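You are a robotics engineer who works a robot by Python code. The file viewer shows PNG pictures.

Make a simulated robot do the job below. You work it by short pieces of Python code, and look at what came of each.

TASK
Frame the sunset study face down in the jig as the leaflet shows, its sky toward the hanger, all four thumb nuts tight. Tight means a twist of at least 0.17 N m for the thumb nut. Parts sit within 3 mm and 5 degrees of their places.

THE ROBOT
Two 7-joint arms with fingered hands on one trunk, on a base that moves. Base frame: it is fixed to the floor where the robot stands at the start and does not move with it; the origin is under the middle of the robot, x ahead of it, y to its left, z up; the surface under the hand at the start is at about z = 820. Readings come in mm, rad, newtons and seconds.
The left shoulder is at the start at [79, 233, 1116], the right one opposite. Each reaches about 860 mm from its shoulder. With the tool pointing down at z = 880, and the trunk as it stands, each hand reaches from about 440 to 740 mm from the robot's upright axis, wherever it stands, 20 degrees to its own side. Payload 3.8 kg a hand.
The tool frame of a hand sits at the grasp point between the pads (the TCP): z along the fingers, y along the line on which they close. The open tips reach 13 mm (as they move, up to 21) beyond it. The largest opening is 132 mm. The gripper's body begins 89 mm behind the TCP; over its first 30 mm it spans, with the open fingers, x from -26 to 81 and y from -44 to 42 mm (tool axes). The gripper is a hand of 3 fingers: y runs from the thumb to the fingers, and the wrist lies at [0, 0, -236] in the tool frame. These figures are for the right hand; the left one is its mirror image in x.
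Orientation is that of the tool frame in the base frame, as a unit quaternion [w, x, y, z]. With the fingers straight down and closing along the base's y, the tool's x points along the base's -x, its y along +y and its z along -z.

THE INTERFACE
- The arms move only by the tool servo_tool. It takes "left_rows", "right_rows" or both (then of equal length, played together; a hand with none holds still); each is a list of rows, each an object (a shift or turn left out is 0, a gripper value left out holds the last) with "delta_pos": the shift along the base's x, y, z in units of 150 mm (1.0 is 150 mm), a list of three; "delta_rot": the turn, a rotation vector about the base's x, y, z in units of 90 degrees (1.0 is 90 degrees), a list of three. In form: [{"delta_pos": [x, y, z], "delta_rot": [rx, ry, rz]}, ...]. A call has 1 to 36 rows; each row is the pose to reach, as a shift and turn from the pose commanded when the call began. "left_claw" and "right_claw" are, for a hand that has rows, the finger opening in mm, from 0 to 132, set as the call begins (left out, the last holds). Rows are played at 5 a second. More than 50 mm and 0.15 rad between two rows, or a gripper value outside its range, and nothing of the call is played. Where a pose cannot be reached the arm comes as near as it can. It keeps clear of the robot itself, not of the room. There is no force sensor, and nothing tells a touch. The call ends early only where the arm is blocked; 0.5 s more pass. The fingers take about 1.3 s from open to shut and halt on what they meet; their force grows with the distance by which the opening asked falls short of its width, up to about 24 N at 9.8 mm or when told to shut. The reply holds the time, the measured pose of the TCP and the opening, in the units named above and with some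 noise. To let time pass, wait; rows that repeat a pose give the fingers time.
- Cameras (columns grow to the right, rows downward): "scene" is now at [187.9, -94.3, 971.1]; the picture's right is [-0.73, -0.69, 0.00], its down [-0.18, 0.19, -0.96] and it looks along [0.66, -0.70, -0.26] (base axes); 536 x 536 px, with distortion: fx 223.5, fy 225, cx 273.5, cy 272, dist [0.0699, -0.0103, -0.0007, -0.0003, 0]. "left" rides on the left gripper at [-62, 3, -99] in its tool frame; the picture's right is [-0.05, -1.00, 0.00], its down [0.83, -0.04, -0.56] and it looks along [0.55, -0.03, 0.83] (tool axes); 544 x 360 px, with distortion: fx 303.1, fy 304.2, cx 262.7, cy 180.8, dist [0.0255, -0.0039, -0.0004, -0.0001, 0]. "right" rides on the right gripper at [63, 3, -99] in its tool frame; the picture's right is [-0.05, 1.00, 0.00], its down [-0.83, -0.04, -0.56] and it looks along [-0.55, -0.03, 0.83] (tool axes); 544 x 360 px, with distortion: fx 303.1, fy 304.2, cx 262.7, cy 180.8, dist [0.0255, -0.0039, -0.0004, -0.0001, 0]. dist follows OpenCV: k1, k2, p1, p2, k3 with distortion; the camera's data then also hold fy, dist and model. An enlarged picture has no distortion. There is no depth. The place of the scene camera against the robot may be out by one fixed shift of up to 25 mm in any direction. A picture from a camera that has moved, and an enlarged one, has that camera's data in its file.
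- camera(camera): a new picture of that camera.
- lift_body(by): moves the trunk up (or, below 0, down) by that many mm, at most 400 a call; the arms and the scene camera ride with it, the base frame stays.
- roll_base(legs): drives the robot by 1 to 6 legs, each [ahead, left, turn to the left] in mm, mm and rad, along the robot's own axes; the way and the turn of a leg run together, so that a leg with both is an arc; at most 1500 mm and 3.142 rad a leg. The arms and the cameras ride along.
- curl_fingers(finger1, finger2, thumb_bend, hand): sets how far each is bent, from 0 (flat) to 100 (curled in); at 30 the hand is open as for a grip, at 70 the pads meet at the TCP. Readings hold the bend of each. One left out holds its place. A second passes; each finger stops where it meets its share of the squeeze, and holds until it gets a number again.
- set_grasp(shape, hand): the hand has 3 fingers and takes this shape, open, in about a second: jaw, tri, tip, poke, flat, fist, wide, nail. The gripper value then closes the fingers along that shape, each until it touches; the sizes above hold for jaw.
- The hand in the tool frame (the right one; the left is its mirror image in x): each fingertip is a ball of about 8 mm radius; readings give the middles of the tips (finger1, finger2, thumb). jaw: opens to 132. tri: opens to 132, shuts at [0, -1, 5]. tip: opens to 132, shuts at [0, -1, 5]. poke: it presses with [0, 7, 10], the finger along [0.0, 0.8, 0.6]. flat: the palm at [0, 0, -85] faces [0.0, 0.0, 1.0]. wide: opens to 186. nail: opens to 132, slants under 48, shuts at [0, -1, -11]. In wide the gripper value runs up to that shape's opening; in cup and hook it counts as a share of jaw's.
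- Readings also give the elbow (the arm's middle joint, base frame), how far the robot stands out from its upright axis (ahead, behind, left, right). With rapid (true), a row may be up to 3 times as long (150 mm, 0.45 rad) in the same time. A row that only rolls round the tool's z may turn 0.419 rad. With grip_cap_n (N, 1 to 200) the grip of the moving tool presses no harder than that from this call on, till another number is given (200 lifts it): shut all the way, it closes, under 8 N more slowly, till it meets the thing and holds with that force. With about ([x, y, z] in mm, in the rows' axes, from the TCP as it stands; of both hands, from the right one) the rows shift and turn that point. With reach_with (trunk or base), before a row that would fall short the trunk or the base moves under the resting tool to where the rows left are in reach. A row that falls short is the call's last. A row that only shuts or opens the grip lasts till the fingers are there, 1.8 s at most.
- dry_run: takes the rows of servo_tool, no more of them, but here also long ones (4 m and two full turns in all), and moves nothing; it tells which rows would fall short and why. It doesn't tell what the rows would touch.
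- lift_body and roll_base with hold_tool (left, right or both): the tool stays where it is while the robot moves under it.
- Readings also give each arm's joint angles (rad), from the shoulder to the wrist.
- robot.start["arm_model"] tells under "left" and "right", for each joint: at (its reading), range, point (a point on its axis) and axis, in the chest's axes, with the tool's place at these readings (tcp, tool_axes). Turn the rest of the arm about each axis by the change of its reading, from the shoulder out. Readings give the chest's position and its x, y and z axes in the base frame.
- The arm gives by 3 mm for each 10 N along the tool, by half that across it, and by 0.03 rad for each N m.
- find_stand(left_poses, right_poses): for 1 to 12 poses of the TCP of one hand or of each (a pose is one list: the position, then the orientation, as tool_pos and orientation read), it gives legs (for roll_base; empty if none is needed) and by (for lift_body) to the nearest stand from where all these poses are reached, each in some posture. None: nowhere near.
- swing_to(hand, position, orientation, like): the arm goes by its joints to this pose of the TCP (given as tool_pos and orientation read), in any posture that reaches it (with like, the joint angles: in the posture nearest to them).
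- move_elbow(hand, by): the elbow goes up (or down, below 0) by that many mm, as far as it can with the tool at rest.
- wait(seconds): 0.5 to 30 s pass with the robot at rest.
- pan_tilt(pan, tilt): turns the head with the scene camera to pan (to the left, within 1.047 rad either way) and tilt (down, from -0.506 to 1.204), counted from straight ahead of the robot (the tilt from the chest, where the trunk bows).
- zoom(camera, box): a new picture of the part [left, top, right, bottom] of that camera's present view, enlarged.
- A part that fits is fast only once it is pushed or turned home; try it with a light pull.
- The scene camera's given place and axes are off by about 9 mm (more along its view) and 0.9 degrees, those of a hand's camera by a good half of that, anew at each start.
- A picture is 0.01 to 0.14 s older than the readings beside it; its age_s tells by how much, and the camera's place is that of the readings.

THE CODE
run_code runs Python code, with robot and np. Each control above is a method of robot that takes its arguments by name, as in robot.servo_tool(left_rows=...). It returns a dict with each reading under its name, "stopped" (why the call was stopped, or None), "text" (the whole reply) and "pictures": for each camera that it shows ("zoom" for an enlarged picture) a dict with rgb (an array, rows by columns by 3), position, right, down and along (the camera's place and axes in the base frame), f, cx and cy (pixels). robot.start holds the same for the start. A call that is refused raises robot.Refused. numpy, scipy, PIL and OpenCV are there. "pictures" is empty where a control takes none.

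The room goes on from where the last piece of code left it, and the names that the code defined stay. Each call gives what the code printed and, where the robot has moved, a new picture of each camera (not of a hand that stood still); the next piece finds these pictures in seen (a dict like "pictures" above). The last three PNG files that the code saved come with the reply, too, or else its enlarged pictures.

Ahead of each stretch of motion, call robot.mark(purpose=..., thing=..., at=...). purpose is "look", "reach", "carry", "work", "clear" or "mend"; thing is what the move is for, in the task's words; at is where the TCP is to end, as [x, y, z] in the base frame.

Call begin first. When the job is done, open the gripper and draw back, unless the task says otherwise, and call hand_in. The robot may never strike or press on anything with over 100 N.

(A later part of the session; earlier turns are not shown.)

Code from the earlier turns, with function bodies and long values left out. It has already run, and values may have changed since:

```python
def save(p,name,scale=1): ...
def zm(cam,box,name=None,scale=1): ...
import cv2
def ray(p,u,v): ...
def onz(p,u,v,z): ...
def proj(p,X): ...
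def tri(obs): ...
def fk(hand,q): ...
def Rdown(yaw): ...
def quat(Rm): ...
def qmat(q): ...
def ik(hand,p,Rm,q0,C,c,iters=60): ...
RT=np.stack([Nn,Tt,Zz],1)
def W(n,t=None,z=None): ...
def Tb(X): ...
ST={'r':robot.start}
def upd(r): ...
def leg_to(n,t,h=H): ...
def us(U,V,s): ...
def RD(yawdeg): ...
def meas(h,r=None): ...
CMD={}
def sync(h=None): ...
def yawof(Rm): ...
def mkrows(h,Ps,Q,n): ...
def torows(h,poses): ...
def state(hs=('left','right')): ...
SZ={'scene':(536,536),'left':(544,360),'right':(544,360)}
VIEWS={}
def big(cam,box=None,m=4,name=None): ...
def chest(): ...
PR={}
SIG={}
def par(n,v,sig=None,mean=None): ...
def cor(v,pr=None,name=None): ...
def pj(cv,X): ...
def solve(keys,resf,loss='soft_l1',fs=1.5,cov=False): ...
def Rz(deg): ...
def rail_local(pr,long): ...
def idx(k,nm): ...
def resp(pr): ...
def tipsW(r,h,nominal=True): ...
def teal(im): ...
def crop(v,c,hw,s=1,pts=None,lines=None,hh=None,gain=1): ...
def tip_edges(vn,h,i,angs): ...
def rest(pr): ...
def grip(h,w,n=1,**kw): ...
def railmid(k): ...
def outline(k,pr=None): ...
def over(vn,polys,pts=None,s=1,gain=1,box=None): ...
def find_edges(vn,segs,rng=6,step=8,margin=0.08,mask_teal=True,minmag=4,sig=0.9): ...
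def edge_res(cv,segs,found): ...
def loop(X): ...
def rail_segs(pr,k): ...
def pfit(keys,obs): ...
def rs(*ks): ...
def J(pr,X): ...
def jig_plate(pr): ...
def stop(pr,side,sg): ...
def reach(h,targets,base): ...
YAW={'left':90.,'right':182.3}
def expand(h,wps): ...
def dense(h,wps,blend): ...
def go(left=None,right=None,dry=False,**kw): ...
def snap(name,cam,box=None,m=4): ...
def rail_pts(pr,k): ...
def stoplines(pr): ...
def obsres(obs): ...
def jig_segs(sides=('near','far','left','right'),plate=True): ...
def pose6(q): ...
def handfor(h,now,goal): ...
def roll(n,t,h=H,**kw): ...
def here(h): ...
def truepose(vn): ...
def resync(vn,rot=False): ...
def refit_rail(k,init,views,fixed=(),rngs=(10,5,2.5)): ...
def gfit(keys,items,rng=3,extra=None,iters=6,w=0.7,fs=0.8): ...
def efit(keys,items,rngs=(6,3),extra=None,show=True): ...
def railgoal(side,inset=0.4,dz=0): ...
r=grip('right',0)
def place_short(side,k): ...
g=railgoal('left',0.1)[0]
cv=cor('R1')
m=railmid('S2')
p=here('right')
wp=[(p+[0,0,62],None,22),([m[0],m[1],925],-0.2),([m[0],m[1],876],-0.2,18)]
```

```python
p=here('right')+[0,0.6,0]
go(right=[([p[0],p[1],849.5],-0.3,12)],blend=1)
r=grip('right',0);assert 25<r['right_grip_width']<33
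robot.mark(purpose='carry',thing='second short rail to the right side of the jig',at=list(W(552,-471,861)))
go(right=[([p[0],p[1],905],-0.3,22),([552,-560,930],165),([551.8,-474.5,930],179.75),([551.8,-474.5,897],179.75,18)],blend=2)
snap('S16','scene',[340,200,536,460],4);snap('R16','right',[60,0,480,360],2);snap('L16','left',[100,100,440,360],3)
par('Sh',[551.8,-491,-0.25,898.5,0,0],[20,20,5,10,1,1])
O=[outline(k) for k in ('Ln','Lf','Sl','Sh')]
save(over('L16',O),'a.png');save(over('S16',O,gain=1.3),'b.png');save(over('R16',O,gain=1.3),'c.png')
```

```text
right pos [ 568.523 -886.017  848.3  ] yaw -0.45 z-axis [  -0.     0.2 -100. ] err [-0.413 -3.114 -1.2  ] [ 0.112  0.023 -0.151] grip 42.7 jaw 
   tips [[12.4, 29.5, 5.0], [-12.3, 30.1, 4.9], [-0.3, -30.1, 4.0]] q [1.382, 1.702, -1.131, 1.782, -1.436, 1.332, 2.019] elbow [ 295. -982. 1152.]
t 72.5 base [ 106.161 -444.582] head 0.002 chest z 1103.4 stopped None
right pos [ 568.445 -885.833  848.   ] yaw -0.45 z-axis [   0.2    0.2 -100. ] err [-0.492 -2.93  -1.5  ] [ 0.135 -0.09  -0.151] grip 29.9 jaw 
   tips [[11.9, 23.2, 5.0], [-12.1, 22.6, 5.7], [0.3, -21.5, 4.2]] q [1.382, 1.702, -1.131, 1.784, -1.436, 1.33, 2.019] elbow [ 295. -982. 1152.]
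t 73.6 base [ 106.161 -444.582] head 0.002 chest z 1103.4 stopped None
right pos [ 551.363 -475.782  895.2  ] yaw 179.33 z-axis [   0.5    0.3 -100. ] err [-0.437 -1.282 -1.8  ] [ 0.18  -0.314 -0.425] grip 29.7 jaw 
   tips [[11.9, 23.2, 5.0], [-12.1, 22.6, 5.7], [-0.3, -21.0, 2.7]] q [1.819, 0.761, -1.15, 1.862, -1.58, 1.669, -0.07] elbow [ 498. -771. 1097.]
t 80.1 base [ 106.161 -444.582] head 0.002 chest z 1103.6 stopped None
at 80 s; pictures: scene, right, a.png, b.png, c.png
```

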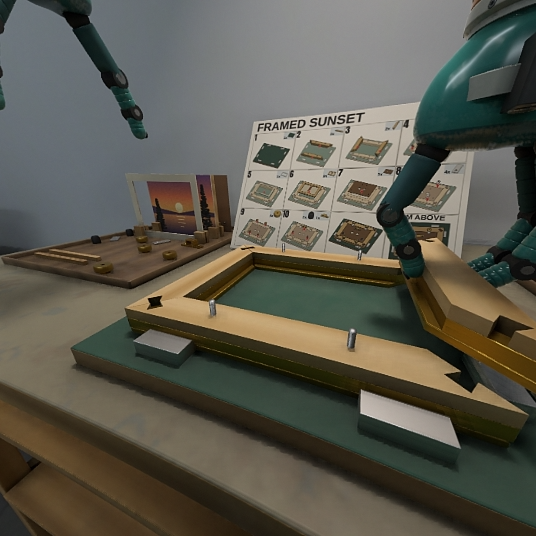

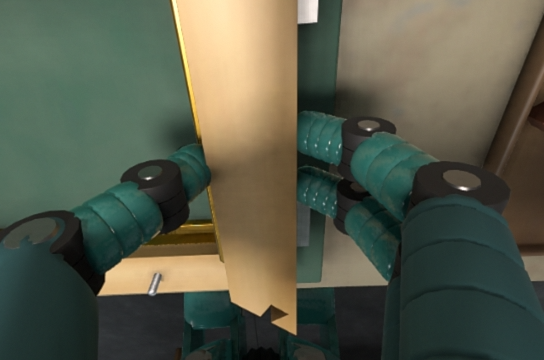

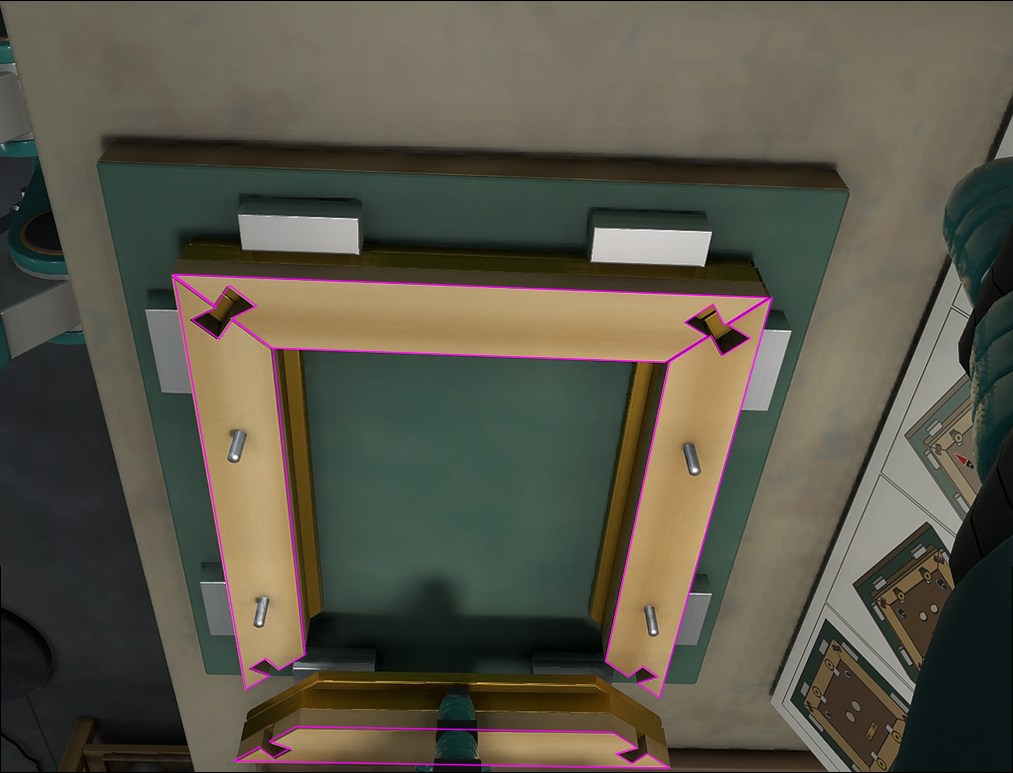

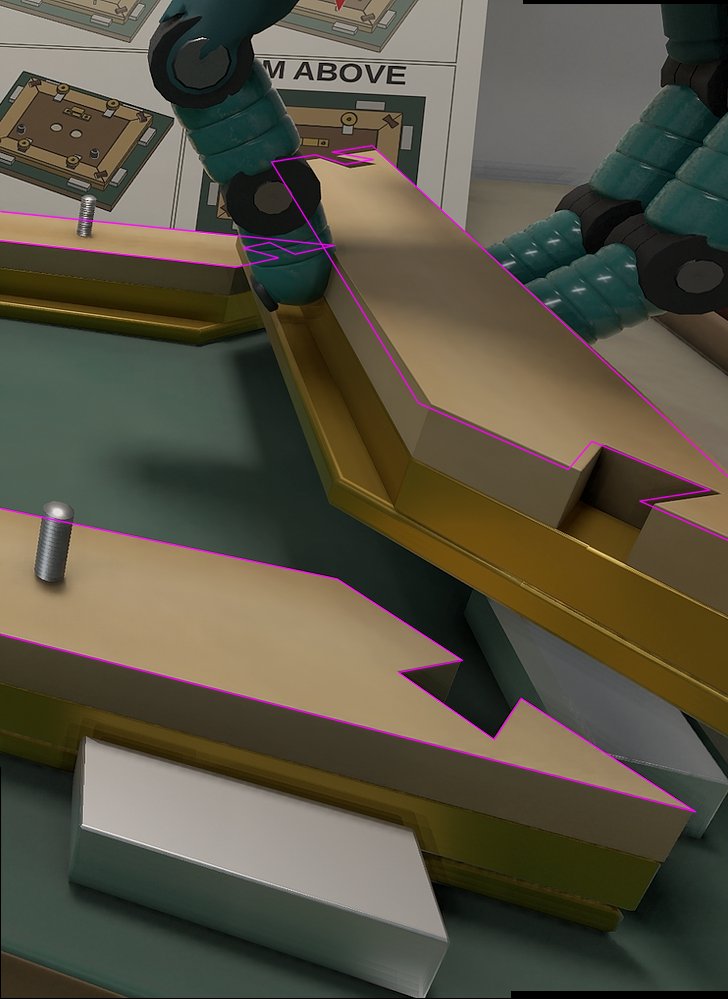

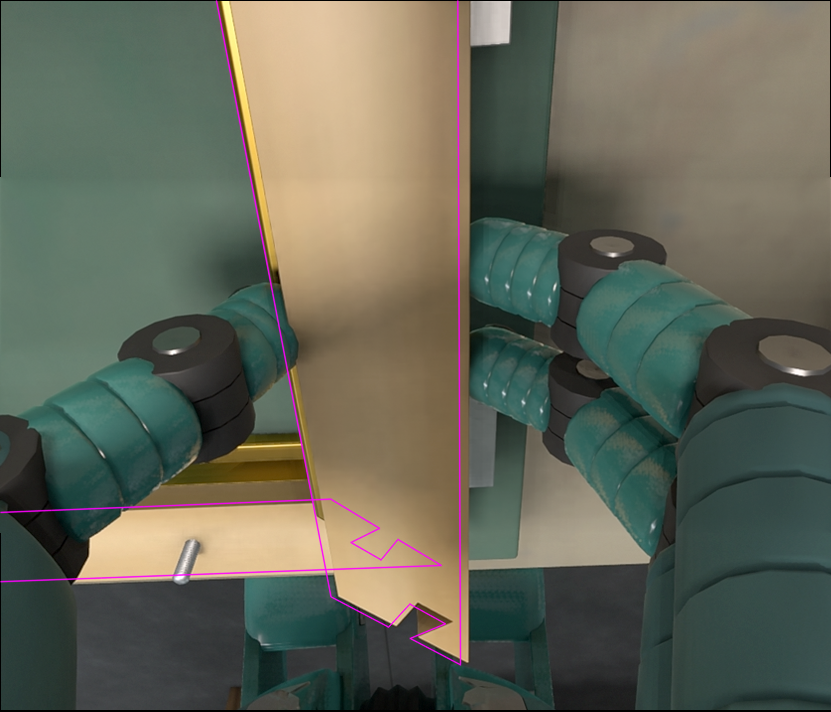

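```python
SIG['Sl']=(PR['Sl'].copy(),np.array([1,1,.5,.1,.05,.05]))
efit(['Sh','v_S16','v_L16','v_R16'],[(vn,rs('Sh','Ln','Lf')) for vn in ('S16','L16','R16')]+[('L16',rs('Sl')),('L16',jig_segs(('left',)))],rngs=(14,8,4,2.5))
assert abs(PR['Sh'][0]-552)<4 and abs(PR['Sh'][1]+492)<4
place_short('right','Sh')
snap('S17','scene',[90,200,536,460],3);snap('L17','left',[100,100,440,360],3)
g=railgoal('right',0.1)[0];par('Sr',[g[0],g[1],-0.25,g[2],0,0],[5,5,2,5,1,1])
efit(['Sr','Sl','Ln','Lf','v_S17','v_L17'],[(vn,rs('Sr','Sl','Ln','Lf')) for vn in ('S17','L17')]+[('L17',jig_segs(('left',))),('S17',jig_segs(('near',),False))],rngs=(5,2.5));print(g)
save(VIEWS['S17'],'a.png')
```

```text
[('S16', 320, 0.04), ('L16', 372, 0.17), ('R16', 128, 0.17), ('L16', 157, 0.25), ('L16', 153, 0.26)]
Sh [ 553.145 -492.962   -0.12   897.194    0.987    0.143] +- [0.129 0.107 0.057 0.089 0.142 0.034]
[ 551.8 -474.5  897. ] [ 550.5   -471.784  894.309] [ 550.511 -469.184  862.709]
right pos [ 550.415 -469.99   862.7  ] yaw 179.55 z-axis [  -0.1   -1.5 -100. ] err [-0.096 -0.806 -0.009] [ 0.156  0.207 -0.078] grip 29.7 jaw 
   tips [[11.9, 23.2, 5.0], [-11.8, 23.5, 4.5], [-0.3, -21.0, 2.7]] q [1.78, 0.723, -1.196, 1.847, -1.639, 1.641, -0.061] elbow [ 498. -763. 1083.]
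t 82.0 base [ 106.161 -444.582] head 0.002 chest z 1103.6 stopped None
[('S17', 445, 0.16), ('L17', 493, 0.23), ('L17', 150, 0.27), ('S17', 87, 0.26)]
Sr [ 551.331 -488.075   -0.602  863.817    0.083   -0.135] +- [0.332 0.206 0.081 0.208 0.293 0.073]
Sl [ 551.963 -219.68   179.421  863.844   -0.348   -0.02 ] +- [0.108 0.108 0.06  0.07  0.049 0.037]
Ln [ 442.708 -353.147  -90.267  863.896    0.015    0.02 ] +- [0.077 0.096 0.044 0.062 0.032 0.048]
Lf [ 661.582 -354.465   89.676  863.824   -0.039    0.006] +- [0.123 0.185 0.065 0.087 0.038 0.049]
[ 551.815 -487.643  863.825]
at 82 s; pictures: scene, right, a.png
```

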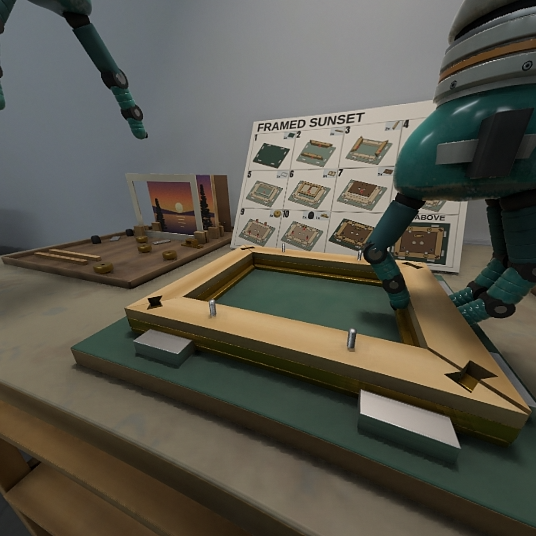

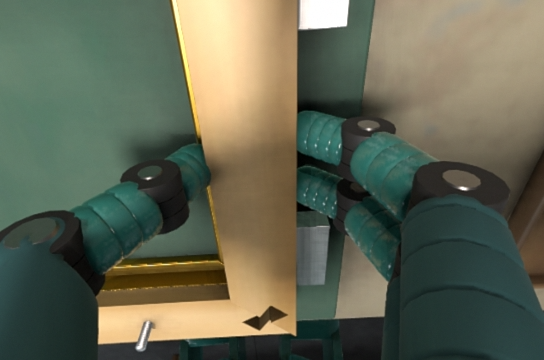

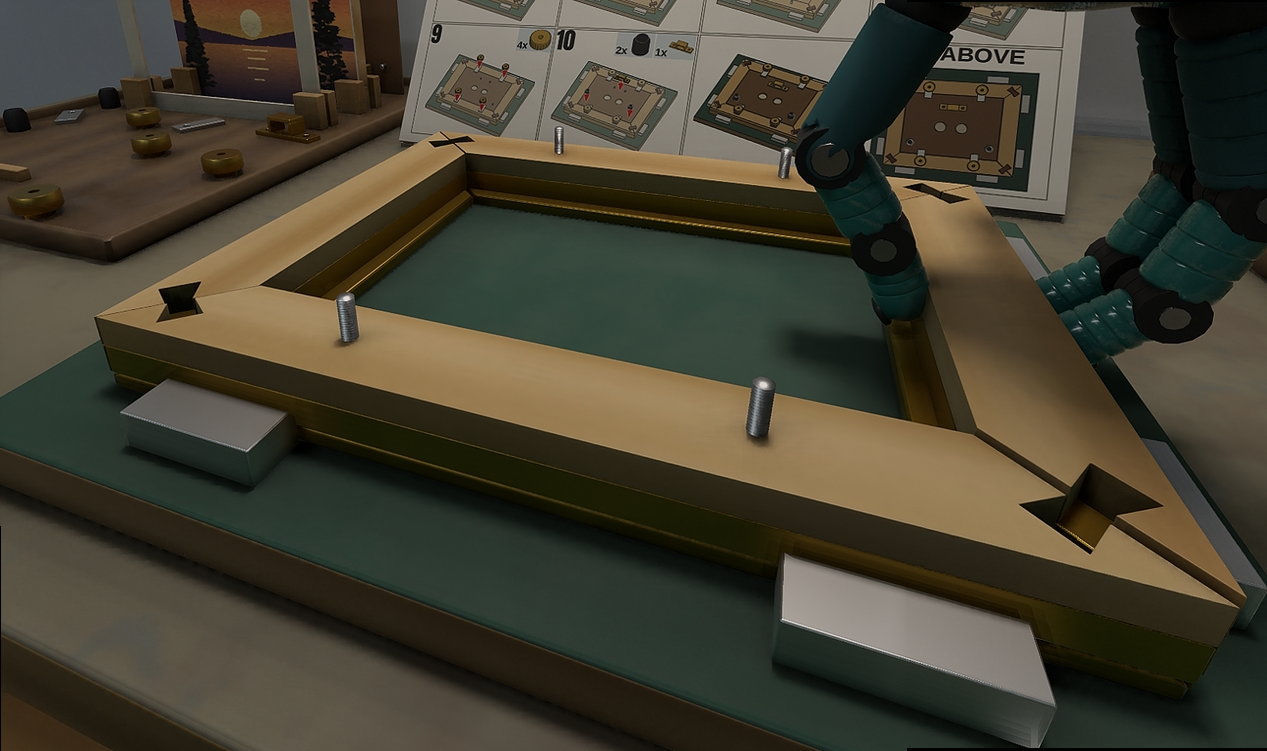

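```python
par('keyd',[21.5,12,7.2,16],[2,2,2,3]);par('zfloor',824.3,1)
def key_local(pr,z=None):
    L,we,ww,h=pr['keyd'];z=h if z is None else z
    return np.array([[L/2,we/2,z],[0,ww/2,z],[-L/2,we/2,z],[-L/2,-we/2,z],[0,-ww/2,z],[L/2,-we/2,z]])
def place6(q,X,z):
    if len(q)==6: return X@pose6(q)[1].T+pose6(q)[0]
    return X@Rz(q[2]).T+[q[0],q[1],z]
def key_pts(pr,k,z=None): return place6(pr[k],key_local(pr,z),pr['zfloor'][0])
def ks(*kk): return lambda pr:sum([loop(key_pts(pr,k)) for k in kk],[])
cv=cor('R12')
c3=np.array([onz(cv,*uv,840.5) for uv in [(257,3),(317,4),(327,127),(273,125)]]);print(c3)
c1=np.array([onz(cv,*uv,840.5) for uv in [(634,629),(661,623),(680,656),(651,662)]]);print(c1)
c2=np.array([onz(cv,*uv,840.5) for uv in [(441,620),(463,637),(426,662),(405,646)]]);print(c2)
for k,cc in (('K1',c1),('K2',c2),('K3',c3)):
    d=cc[:2].mean(0)-cc[2:].mean(0);par(k,[*cc.mean(0)[:2],np.degrees(np.arctan2(d[1],d[0]))],[5,5,10])
cv=cor('R2');c4=np.array([onz(cv,*uv,840.5) for uv in [(360,880),(371,906),(439,898),(427,871)]]);print(c4)
d=c4[:2].mean(0)-c4[2:].mean(0);par('K4',[*c4.mean(0)[:2],np.degrees(np.arctan2(d[1],d[0]))],[5,5,10])
efit(['v_R12'],[('R12',rs('S1'))],rngs=(15,6,3))
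def kvert(k,ii,bot=()):
    def f(pr):
        a=key_pts(pr,k);b=key_pts(pr,k,0);return [(a[i],b[i]) for i in ii]+[(b[i],b[j]) for i,j in bot]
    return f
efit(['K1','K2','K3','K4','keyd'],[('R12',ks('K1','K2','K3')),('R1',ks('K1','K2','K3','K4')),('R2',ks('K4')),('R3',ks('K2')),('S1',ks('K1','K2','K3')),('S4',ks('K1'))],rngs=(10,5,2.5))
def kout(k,z=None): X=key_pts(PR,k,z);return np.vstack([X,X[:1]])
def vc(vn,X,hw,s,polys=(),pts=None,gain=1.3):
    c_=pj(cor(vn),np.array(X,float))[0];return over(vn,polys,pts,s=s,gain=gain,box=[c_[0]-hw,c_[1]-hw,c_[0]+hw,c_[1]+hw])
save(np.hstack([vc('S4',[*PR['K1'][:2],833],60,4,[kout('K1'),kout('K1',0)]),vc('R12',[*PR['K3'][:2],840],80,3,[kout('K3'),kout('K3',0)]),vc('R2',[*PR['K4'][:2],833],60,4,[kout('K4'),kout('K4',0)])]),'a.png')
def slot(a,b):
    # ends: rail a index-0 end (+x) and rail b -x end
    A=rail_pts(PR,a)[1:5];B=rail_pts(PR,b)[[10,9,8,7]]
    return A,B
COR={'NR':('Ln','Sr'),'FR':('Sr','Lf'),'FL':('Lf','Sl'),'NL':('Sl','Ln')}
for cn,(a,b) in COR.items():
    A,B=slot(a,b);ax=B[1:3].mean(0)-A[1:3].mean(0);L=np.linalg.norm(ax);ax/=L
    dd=B[[0,3]].mean(0)-A[[0,3]].mean(0)
    print(cn,'centre',(A.mean(0)+B.mean(0))/2,'len %.2f'%L,'gap %.2f'%(dd@ax),'shear %.2f'%np.cross(ax,dd)[2])
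```

```text
[[ 757.746 -629.42   840.5  ]
 [ 757.105 -640.721  840.5  ]
 [ 734.83  -637.838  840.5  ]
 [ 735.723 -626.644  840.5  ]]
[[ 550.767 -714.14   840.5  ]
 [ 554.017 -723.959  840.5  ]
 [ 531.638 -733.385  840.5  ]
 [ 528.054 -722.324  840.5  ]]
[[ 560.453 -642.557  840.5  ]
 [ 549.248 -649.664  840.5  ]
 [ 533.196 -633.622  840.5  ]
 [ 544.588 -626.967  840.5  ]]
[[ 781.322 -909.222  840.5  ]
 [ 794.476 -909.327  840.5  ]
 [ 790.973 -887.033  840.5  ]
 [ 777.509 -887.681  840.5  ]]
[('R12', 109, 0.23)]
[('R12', 139, 0.41), ('R1', 141, 0.32), ('R2', 51, 0.51), ('R3', 54, 0.33), ('S1', 82, 0.29), ('S4', 43, 0.42)]
K1 [ 536.212 -724.107   23.879] +- [0.112 0.085 0.655]
K2 [ 541.243 -638.456  -44.349] +- [0.068 0.071 0.478]
K3 [ 743.572 -633.803   -6.816] +- [0.064 0.052 0.41 ]
K4 [ 787.993 -898.298  -80.279] +- [0.128 0.136 0.876]
keyd [21.498 11.365  6.468 16.174] +- [0.089 0.157 0.144 0.044]
NR centre [ 458.788 -470.713  863.745] len 22.75 gap 0.42 shear 0.33
FR centre [ 644.234 -472.237  863.972] len 23.36 gap 1.03 shear 0.18
FL centre [ 645.063 -236.947  863.852] len 23.46 gap 1.17 shear 1.15
NL centre [ 459.504 -235.457  863.902] len 22.61 gap 0.29 shear 0.65
at 82 s; pictures: a.png
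```

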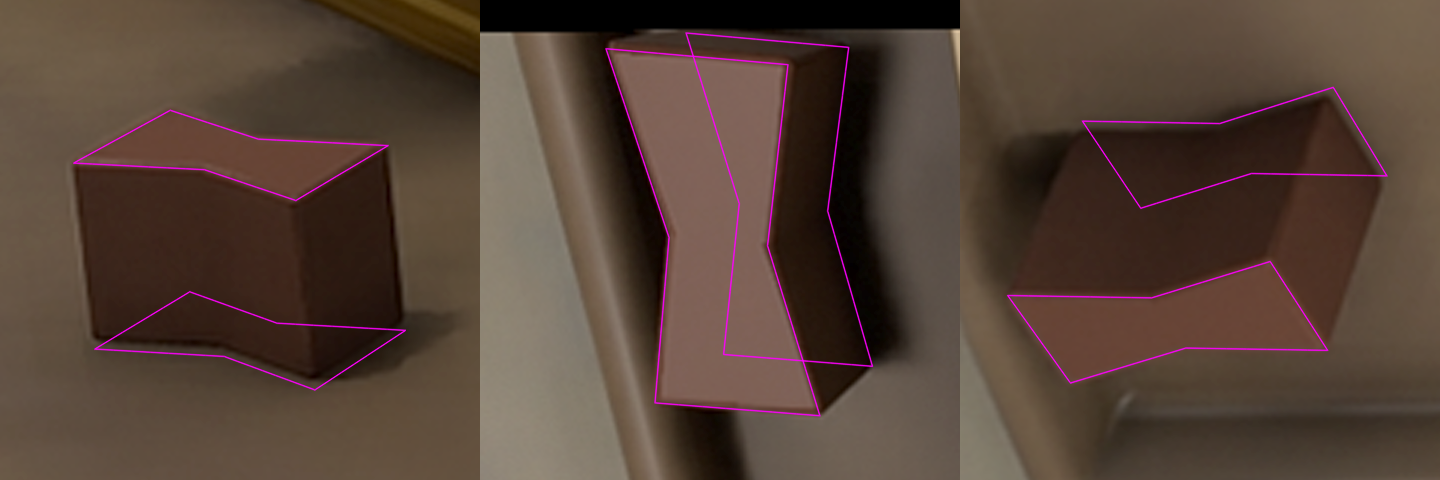

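```python
def rawcam(cam):
    p=robot.camera(camera=cam)['pictures'][cam];return dict(p,cam=cam,r={k:v for k,v in ST['r'].items() if k!='pictures'})
def snapat(name,cam,X,m=6,like=None,pad=0):
    """one or few tiles around table points X; shares the pose correction of view `like`"""
    p=rawcam(cam);uv=proj(cor(p),np.atleast_2d(X));w,h=SZ[cam]
    c=(uv.min(0)+uv.max(0))/2;hw=np.maximum((uv.max(0)-uv.min(0))/2+pad,[w/m/2,h/m/2])
    v=snap(name,cam,[c[0]-hw[0],c[1]-hw[1],c[0]+hw[0],c[1]+hw[1]],m)
    if like: PR['v_'+name]=PR['v_'+like].copy()
    return v
def ortho(vn,c,half,ppm,z=None,ang=0,polys=(),gain=1.3,hh=None):
    """top view: +N up, +T left"""
    cv=cor(vn);z=c[2] if z is None else z;hh=hh or half
    w=int(2*half*ppm);h=int(2*hh*ppm);uu,vv=np.meshgrid(np.arange(w),np.arange(h))
    L=np.stack([hh-vv/ppm,half-uu/ppm,0*uu],-1).reshape(-1,3)@Rz(ang).T+[c[0],c[1],z]
    px=pj(cv,L).reshape(h,w,2).astype(np.float32)
    im=cv2.remap(cv['rgb'],px[...,0],px[...,1],cv2.INTER_CUBIC)
    im=np.ascontiguousarray((255*(im/255.)**(1/gain)).astype(np.uint8))
    for P_ in polys:
        q=(np.array(P_)-[c[0],c[1],z])@Rz(ang);q=np.c_[(half-q[:,1])*ppm,(hh-q[:,0])*ppm]
        cv2.polylines(im,[np.round(q*16).astype(np.int32)],False,(255,0,255),1,cv2.LINE_AA,4)
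    return im
def slotc(cn):
    A,B=slot(*COR[cn]);ax=B[1:3].mean(0)-A[1:3].mean(0);return (A.mean(0)+B.mean(0))/2,np.degrees(np.arctan2(ax[1],ax[0]))
ims=[];ims2=[]
for cn in ('FL','FR','NL','NR'):
    c_,a=slotc(cn);snapat('Lc'+cn,'left',c_,6,'L17');snapat('Sc'+cn,'scene',c_,6,'S17')
    a={'FL':-45,'FR':45,'NL':45,'NR':-45}[cn]
    ims.append(ortho('Lc'+cn,c_,20,9,ang=a));ims2.append(ortho('Sc'+cn,c_,20,9,ang=a))
save(np.vstack([np.hstack(ims),np.hstack(ims2)]),'a.png')
```

```text
at 82 s; pictures: a.png
```

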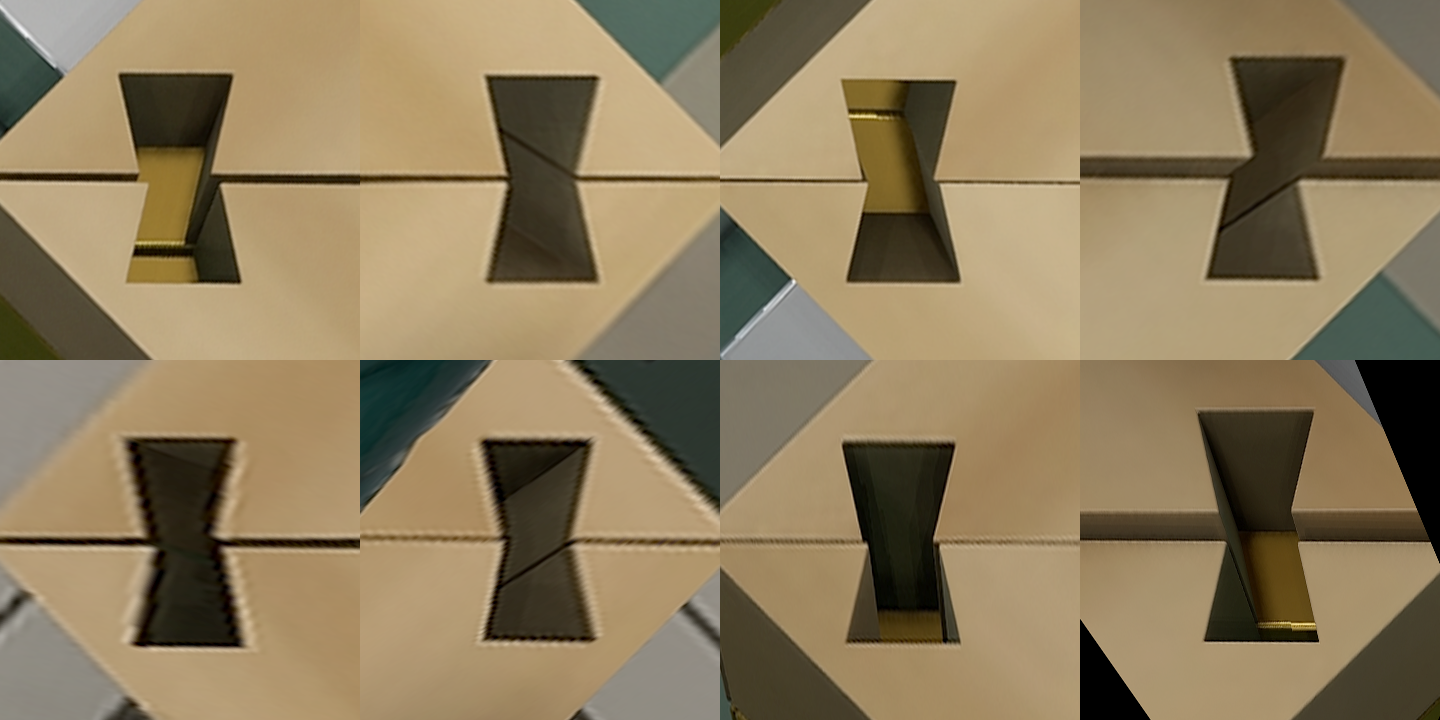

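```python
def tie(vs,base):
    for v in vs: VIEWS[v]['like']=base
_cor=cor
def cor(v,pr=None,name=None):
    if isinstance(v,str) and 'like' in VIEWS[v]: return _cor(VIEWS[v],pr,VIEWS[v]['like'])
    return _cor(v,pr,name)
tie(['Lc'+c_ for c_ in COR],'L17');tie(['Sc'+c_ for c_ in COR],'S17')
def slot_segs(k,end=None):
    def f(pr):
        X=rail_pts(pr,k);ii=[(1,2),(2,3),(3,4)]*(end!=1)+[(7,8),(8,9),(9,10)]*(end!=0)
        return [(X[i],X[j]) for i,j in ii]+[(X[5],X[6]),(X[11],X[0])]
    return f
par('Sr',[551.7,-487.7,-0.3,864.9,0,0.55],[5,5,2,5,1,1])
it=[]
for cn,(a,b) in COR.items():
    for pre in ('Lc','Sc'):
        if pre=='Sc' and cn[0]=='F': continue
        it+=[(pre+cn,slot_segs(a,0)),(pre+cn,slot_segs(b,1))]
efit(['Sr','Sl','Ln','Lf','v_S17','v_L17'],it+[('L17',jig_segs(('left',))),('S17',jig_segs(('near',),False)),('L17',rs('Ln','Lf','Sl')),('S17',rs('Ln','Lf'))],rngs=(8,4,2.5))
def corners():
    for cn,(a,b) in COR.items():
        A,B=slot(a,b);ax=B[1:3].mean(0)-A[1:3].mean(0);L=np.linalg.norm(ax);ax/=L
        dd=B[[0,3]].mean(0)-A[[0,3]].mean(0)
        print(cn,'centre',(A.mean(0)+B.mean(0))/2,'len %.2f'%L,'gap %.2f'%(dd@ax),'shear %.2f'%np.cross(ax,dd)[2],'dz %.2f'%dd[2])
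corners()
snap('R17','right',[150,200,400,360],4);save(VIEWS['R17'],'a.png')
snap('S17b','scene',[400,330,536,460],6);save(over('S17b',[],gain=1.5),'b.png')
```

```text
[('LcNR', 74, 0.24), ('LcNR', 82, 0.24), ('ScNR', 64, 0.24), ('ScNR', 70, 0.24), ('LcFR', 82, 0.01), ('LcFR', 74, 0.18), ('LcFL', 73, 0.24), ('LcFL', 80, 0.5), ('LcNL', 84, 0.26), ('LcNL', 74, 0.24), ('ScNL', 67, 0.24), ('ScNL', 70, 0.22), ('L17', 149, 0.51), ('S17', 87, 0.27), ('L17', 421, 0.25), ('S17', 249, 0.24)]
Sr [ 551.338 -487.899   -0.201  864.995    0.114    0.43 ] +- [0.122 0.235 0.142 0.168 0.118 0.089]
Sl [ 551.97  -219.729  179.452  863.85    -0.317   -0.049] +- [0.078 0.087 0.045 0.066 0.046 0.038]
Ln [ 442.734 -353.187  -90.278  863.847    0.012    0.009] +- [0.059 0.073 0.028 0.052 0.025 0.045]
Lf [ 661.535 -354.639   89.672  863.833   -0.041    0.008] +- [0.083 0.159 0.034 0.087 0.032 0.049]
NR centre [ 458.749 -470.956  864.754] len 23.04 gap 0.79 shear -0.05 dz 1.90
FR centre [ 644.167 -471.925  864.135] len 22.70 gap 0.39 shear -0.55 dz -0.41
FL centre [ 645.052 -237.034  863.877] len 23.54 gap 1.24 shear 0.99 dz 0.27
NL centre [ 459.535 -235.527  863.853] len 22.54 gap 0.23 shear 0.63 dz 0.01
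at 82 s; pictures: a.png, b.png
```

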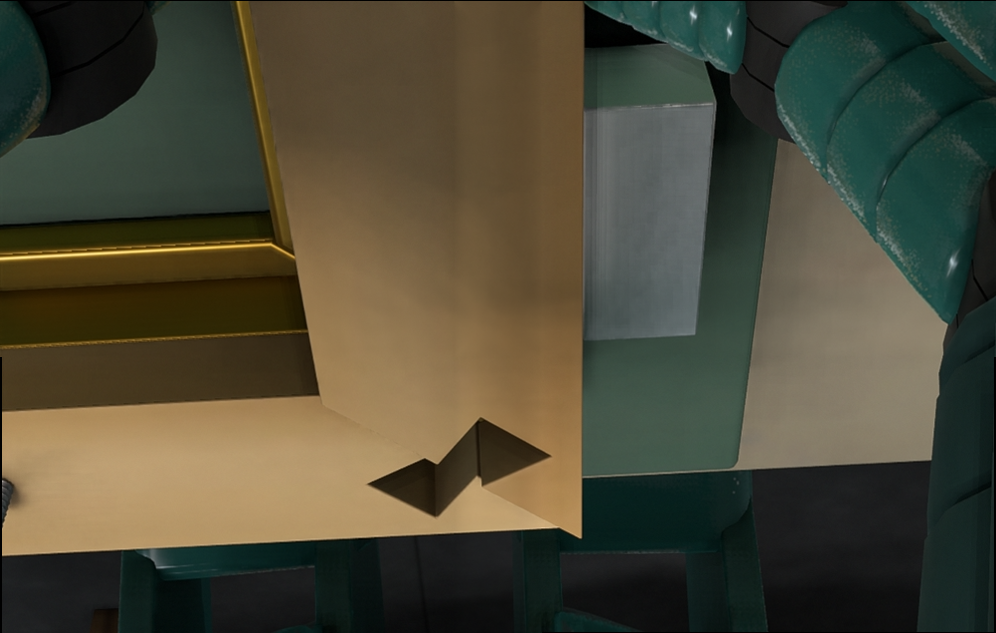

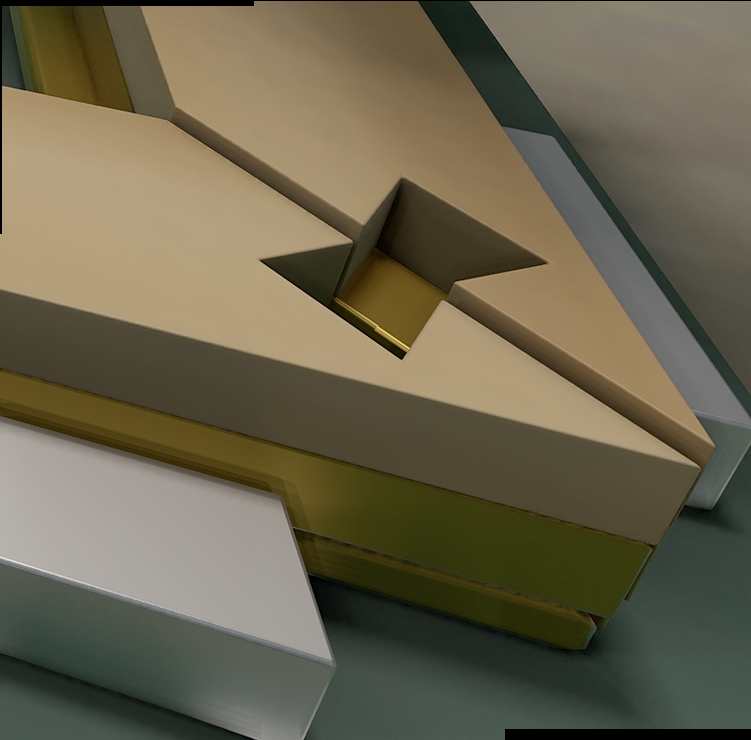

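```python
robot.mark(purpose='work',thing='second short rail, pressed home',at=list(W(551,-468,860)))
p=here('right');Rm=Rz(0.2)@CMD['right'][1];y=YAW['right']
go(right=[(p+[0.2,0.2,-2.8],None,2),(p+[0.4,1.6,-2.2],Rm,1)],blend=0.5);YAW['right']=y
def survey(tag,keys=('Sr','Sl','Ln','Lf'),cs=('FL','FR','NL','NR'),show=True):
    snap('L'+tag,'left',[100,100,440,360],2);snap('S'+tag,'scene',[90,200,536,460],2)
    it=[];ims=[];ims2=[]
    for cn in cs:
        c_,a=slotc(cn);a_,b_=COR[cn]
        for pre,cam in (('L','left'),('S','scene')):
            snapat(pre+'c'+cn,cam,c_,6);VIEWS[pre+'c'+cn]['like']=pre+tag
            if not(pre=='S' and cn[0]=='F'): it+=[(pre+'c'+cn,slot_segs(a_,0)),(pre+'c'+cn,slot_segs(b_,1))]
    base=[('L'+tag,jig_segs(('left',))),('S'+tag,jig_segs(('near',),False)),('L'+tag,rs('Ln','Lf','Sl')),('S'+tag,rs('Ln','Lf'))]
    efit(['v_L'+tag,'v_S'+tag],base,rngs=(8,3),show=False)
    efit(list(keys)+['v_L'+tag,'v_S'+tag],it+base,rngs=(8,4,2.5),show=False)
    for k in keys: print(k,PR[k])
    corners()
    for cn in cs:
        c_,a=slotc(cn);a={'FL':-45,'FR':45,'NL':45,'NR':-45}[cn]
        ims.append(ortho('Lc'+cn,c_,16,8,ang=a));ims2.append(ortho('Sc'+cn,c_,16,8,ang=a))
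    save(np.vstack([np.hstack(ims),np.hstack(ims2)]),'a.png')
par('Sr',[551.6,-487.4,-0.2,863.9,0,0],[3,3,2,2,1,1])
survey('18')
```

```text
right pos [ 549.972 -468.44   861.3  ] yaw 179.77 z-axis [   0.2   -1.8 -100. ] err [-0.94  -0.855  0.791] [-0.047  0.051 -0.052] grip 29.8 jaw 
   tips [[11.9, 23.2, 5.0], [-11.8, 23.5, 4.5], [-0.3, -21.0, 2.7]] q [1.78, 0.719, -1.199, 1.843, -1.642, 1.641, -0.068] elbow [ 499. -759. 1086.]
t 82.9 base [ 106.161 -444.582] head 0.002 chest z 1103.6 stopped None
Sr [ 551.541 -487.31    -0.244  864.033    0.1     -0.171]
Sl [ 551.993 -219.79   179.433  863.837   -0.31    -0.044]
Ln [ 442.784 -353.208  -90.274  863.843    0.011    0.012]
Lf [ 661.562 -354.739   89.688  863.845   -0.059    0.007]
NR centre [ 458.883 -470.637  863.805] len 22.60 gap 0.28 shear 0.53 dz -0.03
FR centre [ 644.304 -471.717  864.141] len 22.16 gap -0.14 shear -0.90 dz -0.37
FL centre [ 645.058 -237.131  863.853] len 23.53 gap 1.23 shear 0.97 dz 0.28
NL centre [ 459.565 -235.553  863.847] len 22.52 gap 0.20 shear 0.64 dz 0.01
at 83 s; pictures: scene, a.png
```

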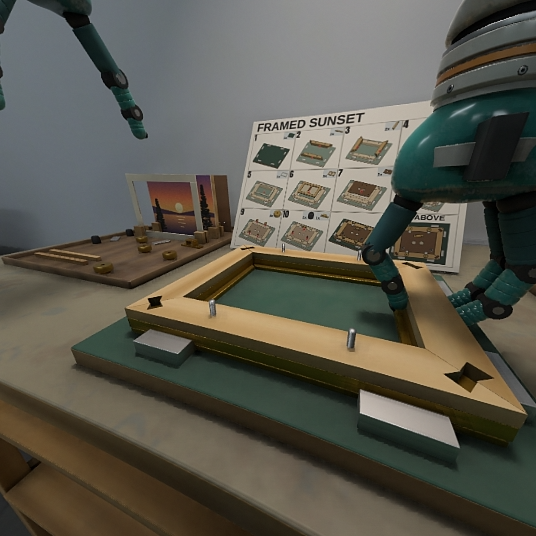

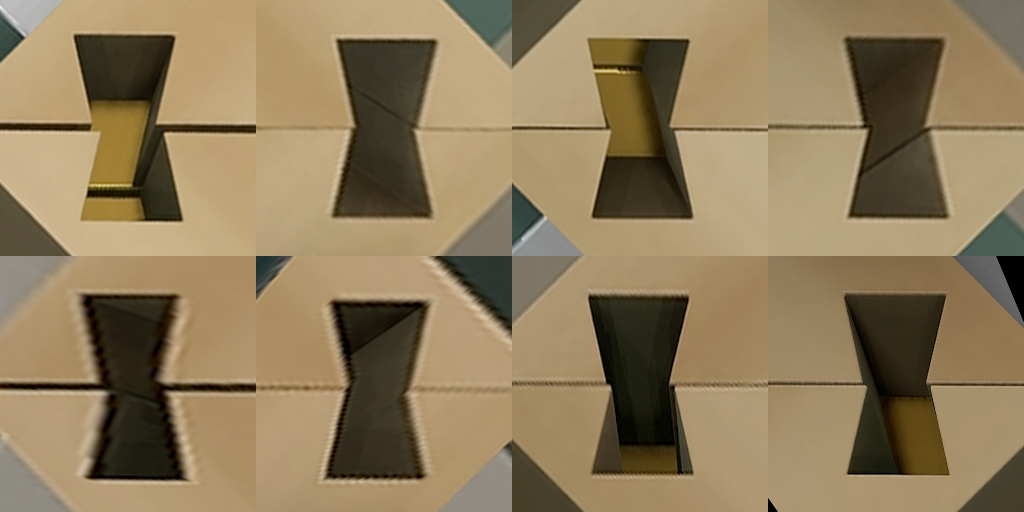

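```python
robot.mark(purpose='clear',thing='second short rail',at=list(W(551,-469,905)))
p=here('right')
y=YAW['right'];go(right=[(p+[0,-0.8,1],None,2)],rc=46,blend=0,hold=3,quiet=True)
k=PR['K1'];ky=k[2]+180
robot.mark(purpose='reach',thing='first corner key',at=list(W(k[0],k[1],842)))
go(right=[(p+[0,-1,48],None,22),([k[0],k[1],900],ky)],blend=2)
def shape(h,s):
    r=upd(robot.set_grasp(shape=s,hand=h));state([h]);return r
shape('right','tip')
go(right=[([k[0],k[1],868],ky,12)],rc=22,hold=3)
snap('R19','right',None,2);save(VIEWS['R19'],'a.png')
print(tri([(cor('R1'),1120,207),(cor('S1'),320,541)]),tri([(cor('R1'),213,238),(cor('S1'),1003,219)]))
```

```text
right pos [ 536.079 -725.262  901.5  ] yaw -156.34 z-axis [   0.2   -0.6 -100. ] err [-0.133 -1.155  1.5  ] [-0.315 -0.137 -0.216] grip 46.5 jaw 
   tips [[11.4, 31.2, 5.0], [-11.3, 30.9, 5.7], [0.9, -32.5, 4.3]] q [1.567, 1.518, -1.025, 2.124, -1.454, 1.553, -0.988] elbow [ 351. -957. 1139.]
t 87.1 base [ 106.069 -444.621] head 0.002 chest z 1100.5 stopped None
right pos [ 536.173 -724.462  899.9  ] yaw -156.34 z-axis [  -0.    -0.4 -100. ] err [-0.039 -0.354 -0.1  ] [-0.256  0.014 -0.216] grip 131.2 tip 
   tips [[11.9, 72.0, 6.3], [-11.0, 73.2, 6.2], [-0.6, -73.7, 4.6]] q [1.564, 1.517, -1.028, 2.122, -1.456, 1.55, -0.988] elbow [ 351. -957. 1139.]
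t 88.0 base [ 106.161 -444.582] head 0.002 chest z 1101.8 stopped None
right pos [ 537.682 -724.688  867.1  ] yaw -156.34 z-axis [  -0.    -0.4 -100. ] err [ 1.47 -0.58 -0.9 ] [-0.256  0.014 -0.216] grip 27.0 tip 
   tips [[12.3, 18.0, 4.6], [-12.3, 17.0, 5.2], [0.1, -23.1, 2.7]] q [1.501, 1.494, -1.056, 2.126, -1.529, 1.492, -0.981] elbow [ 350. -959. 1128.]
t 90.1 base [ 106.161 -444.582] head 0.002 chest z 1101.8 stopped None
(array([ 429.058, -621.717,  832.418]), [0.68, 0.68]) (array([ 425.91 , -915.275,  834.207]), [1.3, 1.3])
at 90 s; pictures: scene, right, a.png
```

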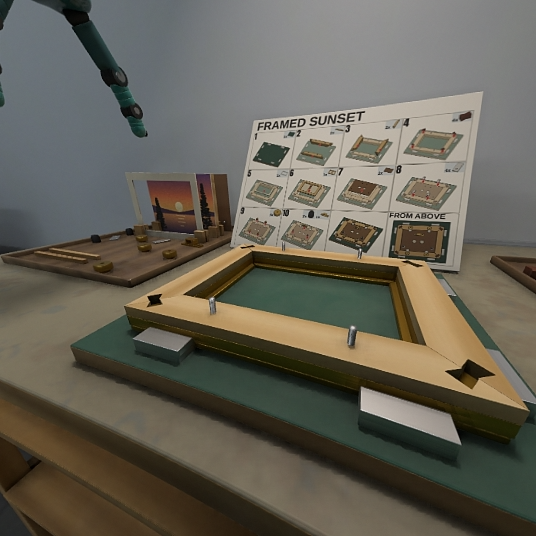

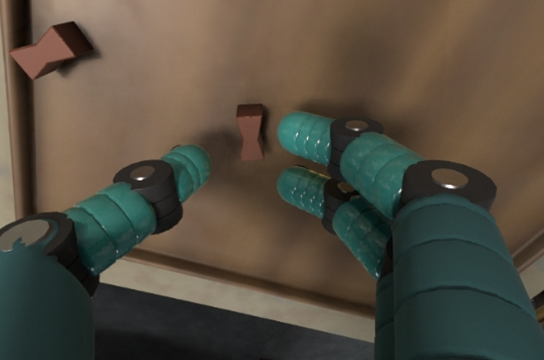

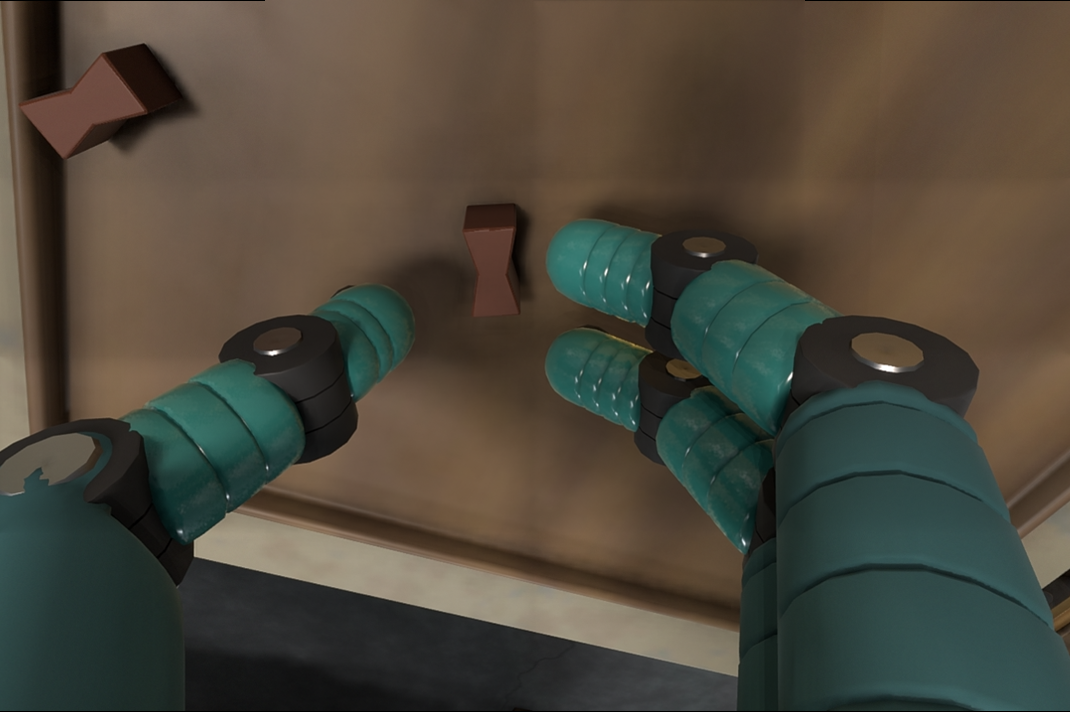

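```python
PR['zfloor']=np.array([825.2]);PR['keyd']=np.array([21.5,11.4,6.5,15.3])
for k in ('K1','K2','K3','K4'): par(k+'b',PR[k],[5,5,10])
efit(['K1b','K2b'],[('R19',ks('K1b','K2b'))],rngs=(12,5,2.5))
def aim(h,goal,yaw,off=(0,0)):
    """CMD position that brings tool point (off) over goal xy, using the last reading"""
    p=Tb(meas(h)[0]);o=RT.T@RD(yaw)@[off[0],off[1],0]
    return here(h)+np.array([goal[0]-o[0]-p[0],goal[1]-o[1]-p[1],0])
k=PR['K1b'];ky=k[2]+180
q=aim('right',k,ky,(0,-2));print(q,here('right'))
go(right=[([q[0],q[1],843.0],ky,10)],blend=1)
r=grip('right',0,n=2,grip_cap_n=10)
snap('R20','right',[170,90,350,250],4);save(VIEWS['R20'],'a.png')
```

```text
[('R19', 146, 0.56)]
K1b [ 537.712 -723.447   22.919] +- [0.067 0.058 0.432]
K2b [ 542.579 -637.684  -43.87 ] +- [0.06  0.068 0.334]
[ 537.02  -724.709  868.   ] [ 536.212 -724.107  868.   ]
right pos [ 537.05  -725.501  842.2  ] yaw -157.14 z-axis [  -0.1   -0.3 -100. ] err [ 0.03  -0.791 -0.8  ] [-0.15   0.061 -0.058] grip 23.0 tip 
   tips [[11.4, 19.0, 5.5], [-11.9, 19.0, 4.7], [0.0, -19.9, 3.7]] q [1.454, 1.477, -1.077, 2.121, -1.581, 1.449, -0.967] elbow [ 353. -961. 1117.]
t 91.4 base [ 106.161 -444.582] head 0.002 chest z 1101.8 stopped None
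right pos [ 537.09  -725.593  842.1  ] yaw -157.14 z-axis [  -0.1   -0.3 -100. ] err [ 0.07  -0.883 -0.9  ] [-0.15   0.061 -0.058] grip 8.8 tip 
   tips [[11.7, 9.3, 5.3], [-11.8, 10.8, 5.4], [-0.8, -11.5, 3.1]] q [1.454, 1.477, -1.077, 2.121, -1.581, 1.449, -0.967] elbow [ 353. -961. 1117.]
t 92.9 base [ 106.161 -444.582] head 0.002 chest z 1101.8 stopped None
at 93 s; pictures: scene, right, a.png
```

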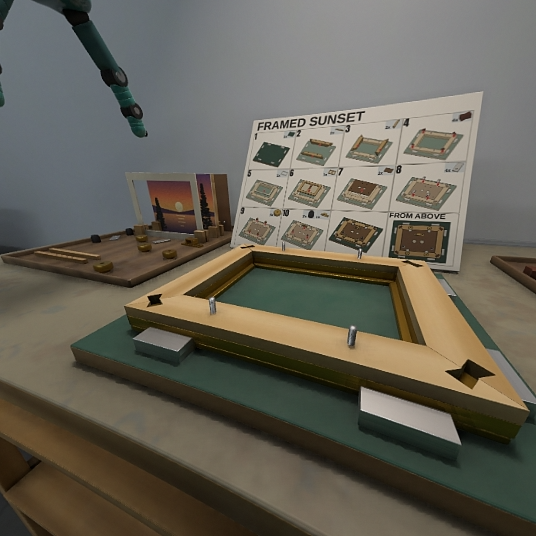

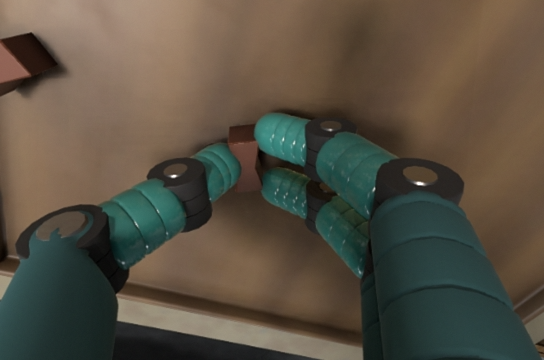

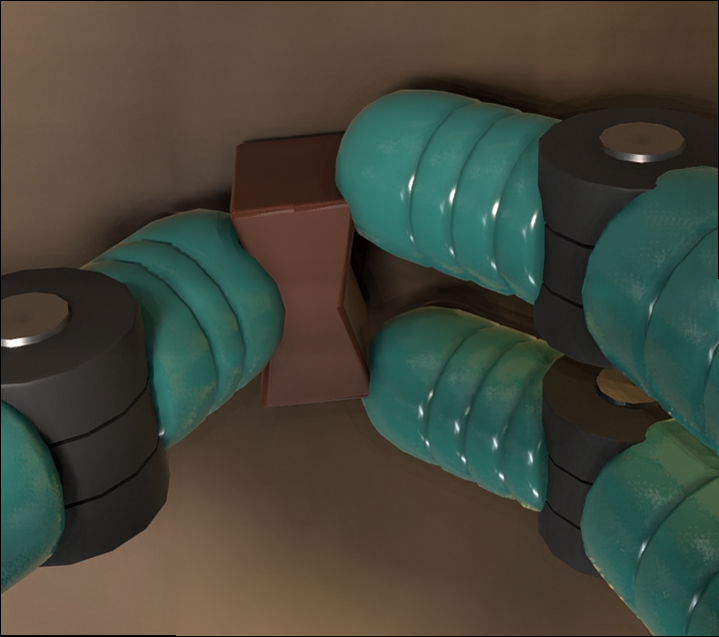

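```python
c_,a=slotc('NR');print(c_,a)
robot.mark(purpose='carry',thing='first corner key to the near right slot',at=list(W(c_[0],c_[1],877)))
p=here('right');ky=134.75
o=RT.T@RD(ky)@[0,-2,0];tg=c_-o
go(right=[(p+[0,0,45],None,18),([tg[0]+15,tg[1]-25,912],ky),([tg[0],tg[1],886.5],ky,14)],blend=2)
def keyviews(tag,c_,scene=True):
    snap('R'+tag,'right',[120,40,400,330],4)
    snap('L'+tag,'left',[100,100,440,360],2);snapat('Lk'+tag,'left',c_+[0,0,8],6);VIEWS['Lk'+tag]['like']='L'+tag
    snap('S'+tag,'scene',[90,200,536,460],2);snapat('Sk'+tag,'scene',c_+[0,0,8],6);VIEWS['Sk'+tag]['like']='S'+tag
keyviews('21',c_)
RAILS=('Ln','Lf','Sl','Sr')
par('Kh',[c_[0],c_[1],-45,869.3,0,0],[5,5,10,5,8,8])
O=[outline(k) for k in RAILS]+[kout('Kh'),kout('Kh',0)]
save(over('R21',O,gain=1.3),'a.png');save(over('Sk21',O,gain=1.5,s=1.5),'b.png');save(over('Lk21',O,gain=1.3,s=2),'c.png')
```

```text
[ 458.883 -470.637  863.805] -43.88662855811359
right pos [ 456.802 -472.505  886.5  ] yaw 134.60 z-axis [  -0.2    0.2 -100. ] err [-0.661 -0.459  0.   ] [ 0.134  0.09  -0.152] grip 8.7 tip 
   tips [[11.7, 9.3, 5.3], [-11.8, 10.8, 5.4], [-0.8, -11.5, 3.1]] q [1.84, 0.768, -1.187, 2.18, -1.546, 1.634, 1.033] elbow [ 498. -770. 1103.]
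t 96.6 base [ 106.161 -444.582] head 0.002 chest z 1100.2 stopped None
at 97 s; pictures: scene, right, a.png, b.png, c.png
```

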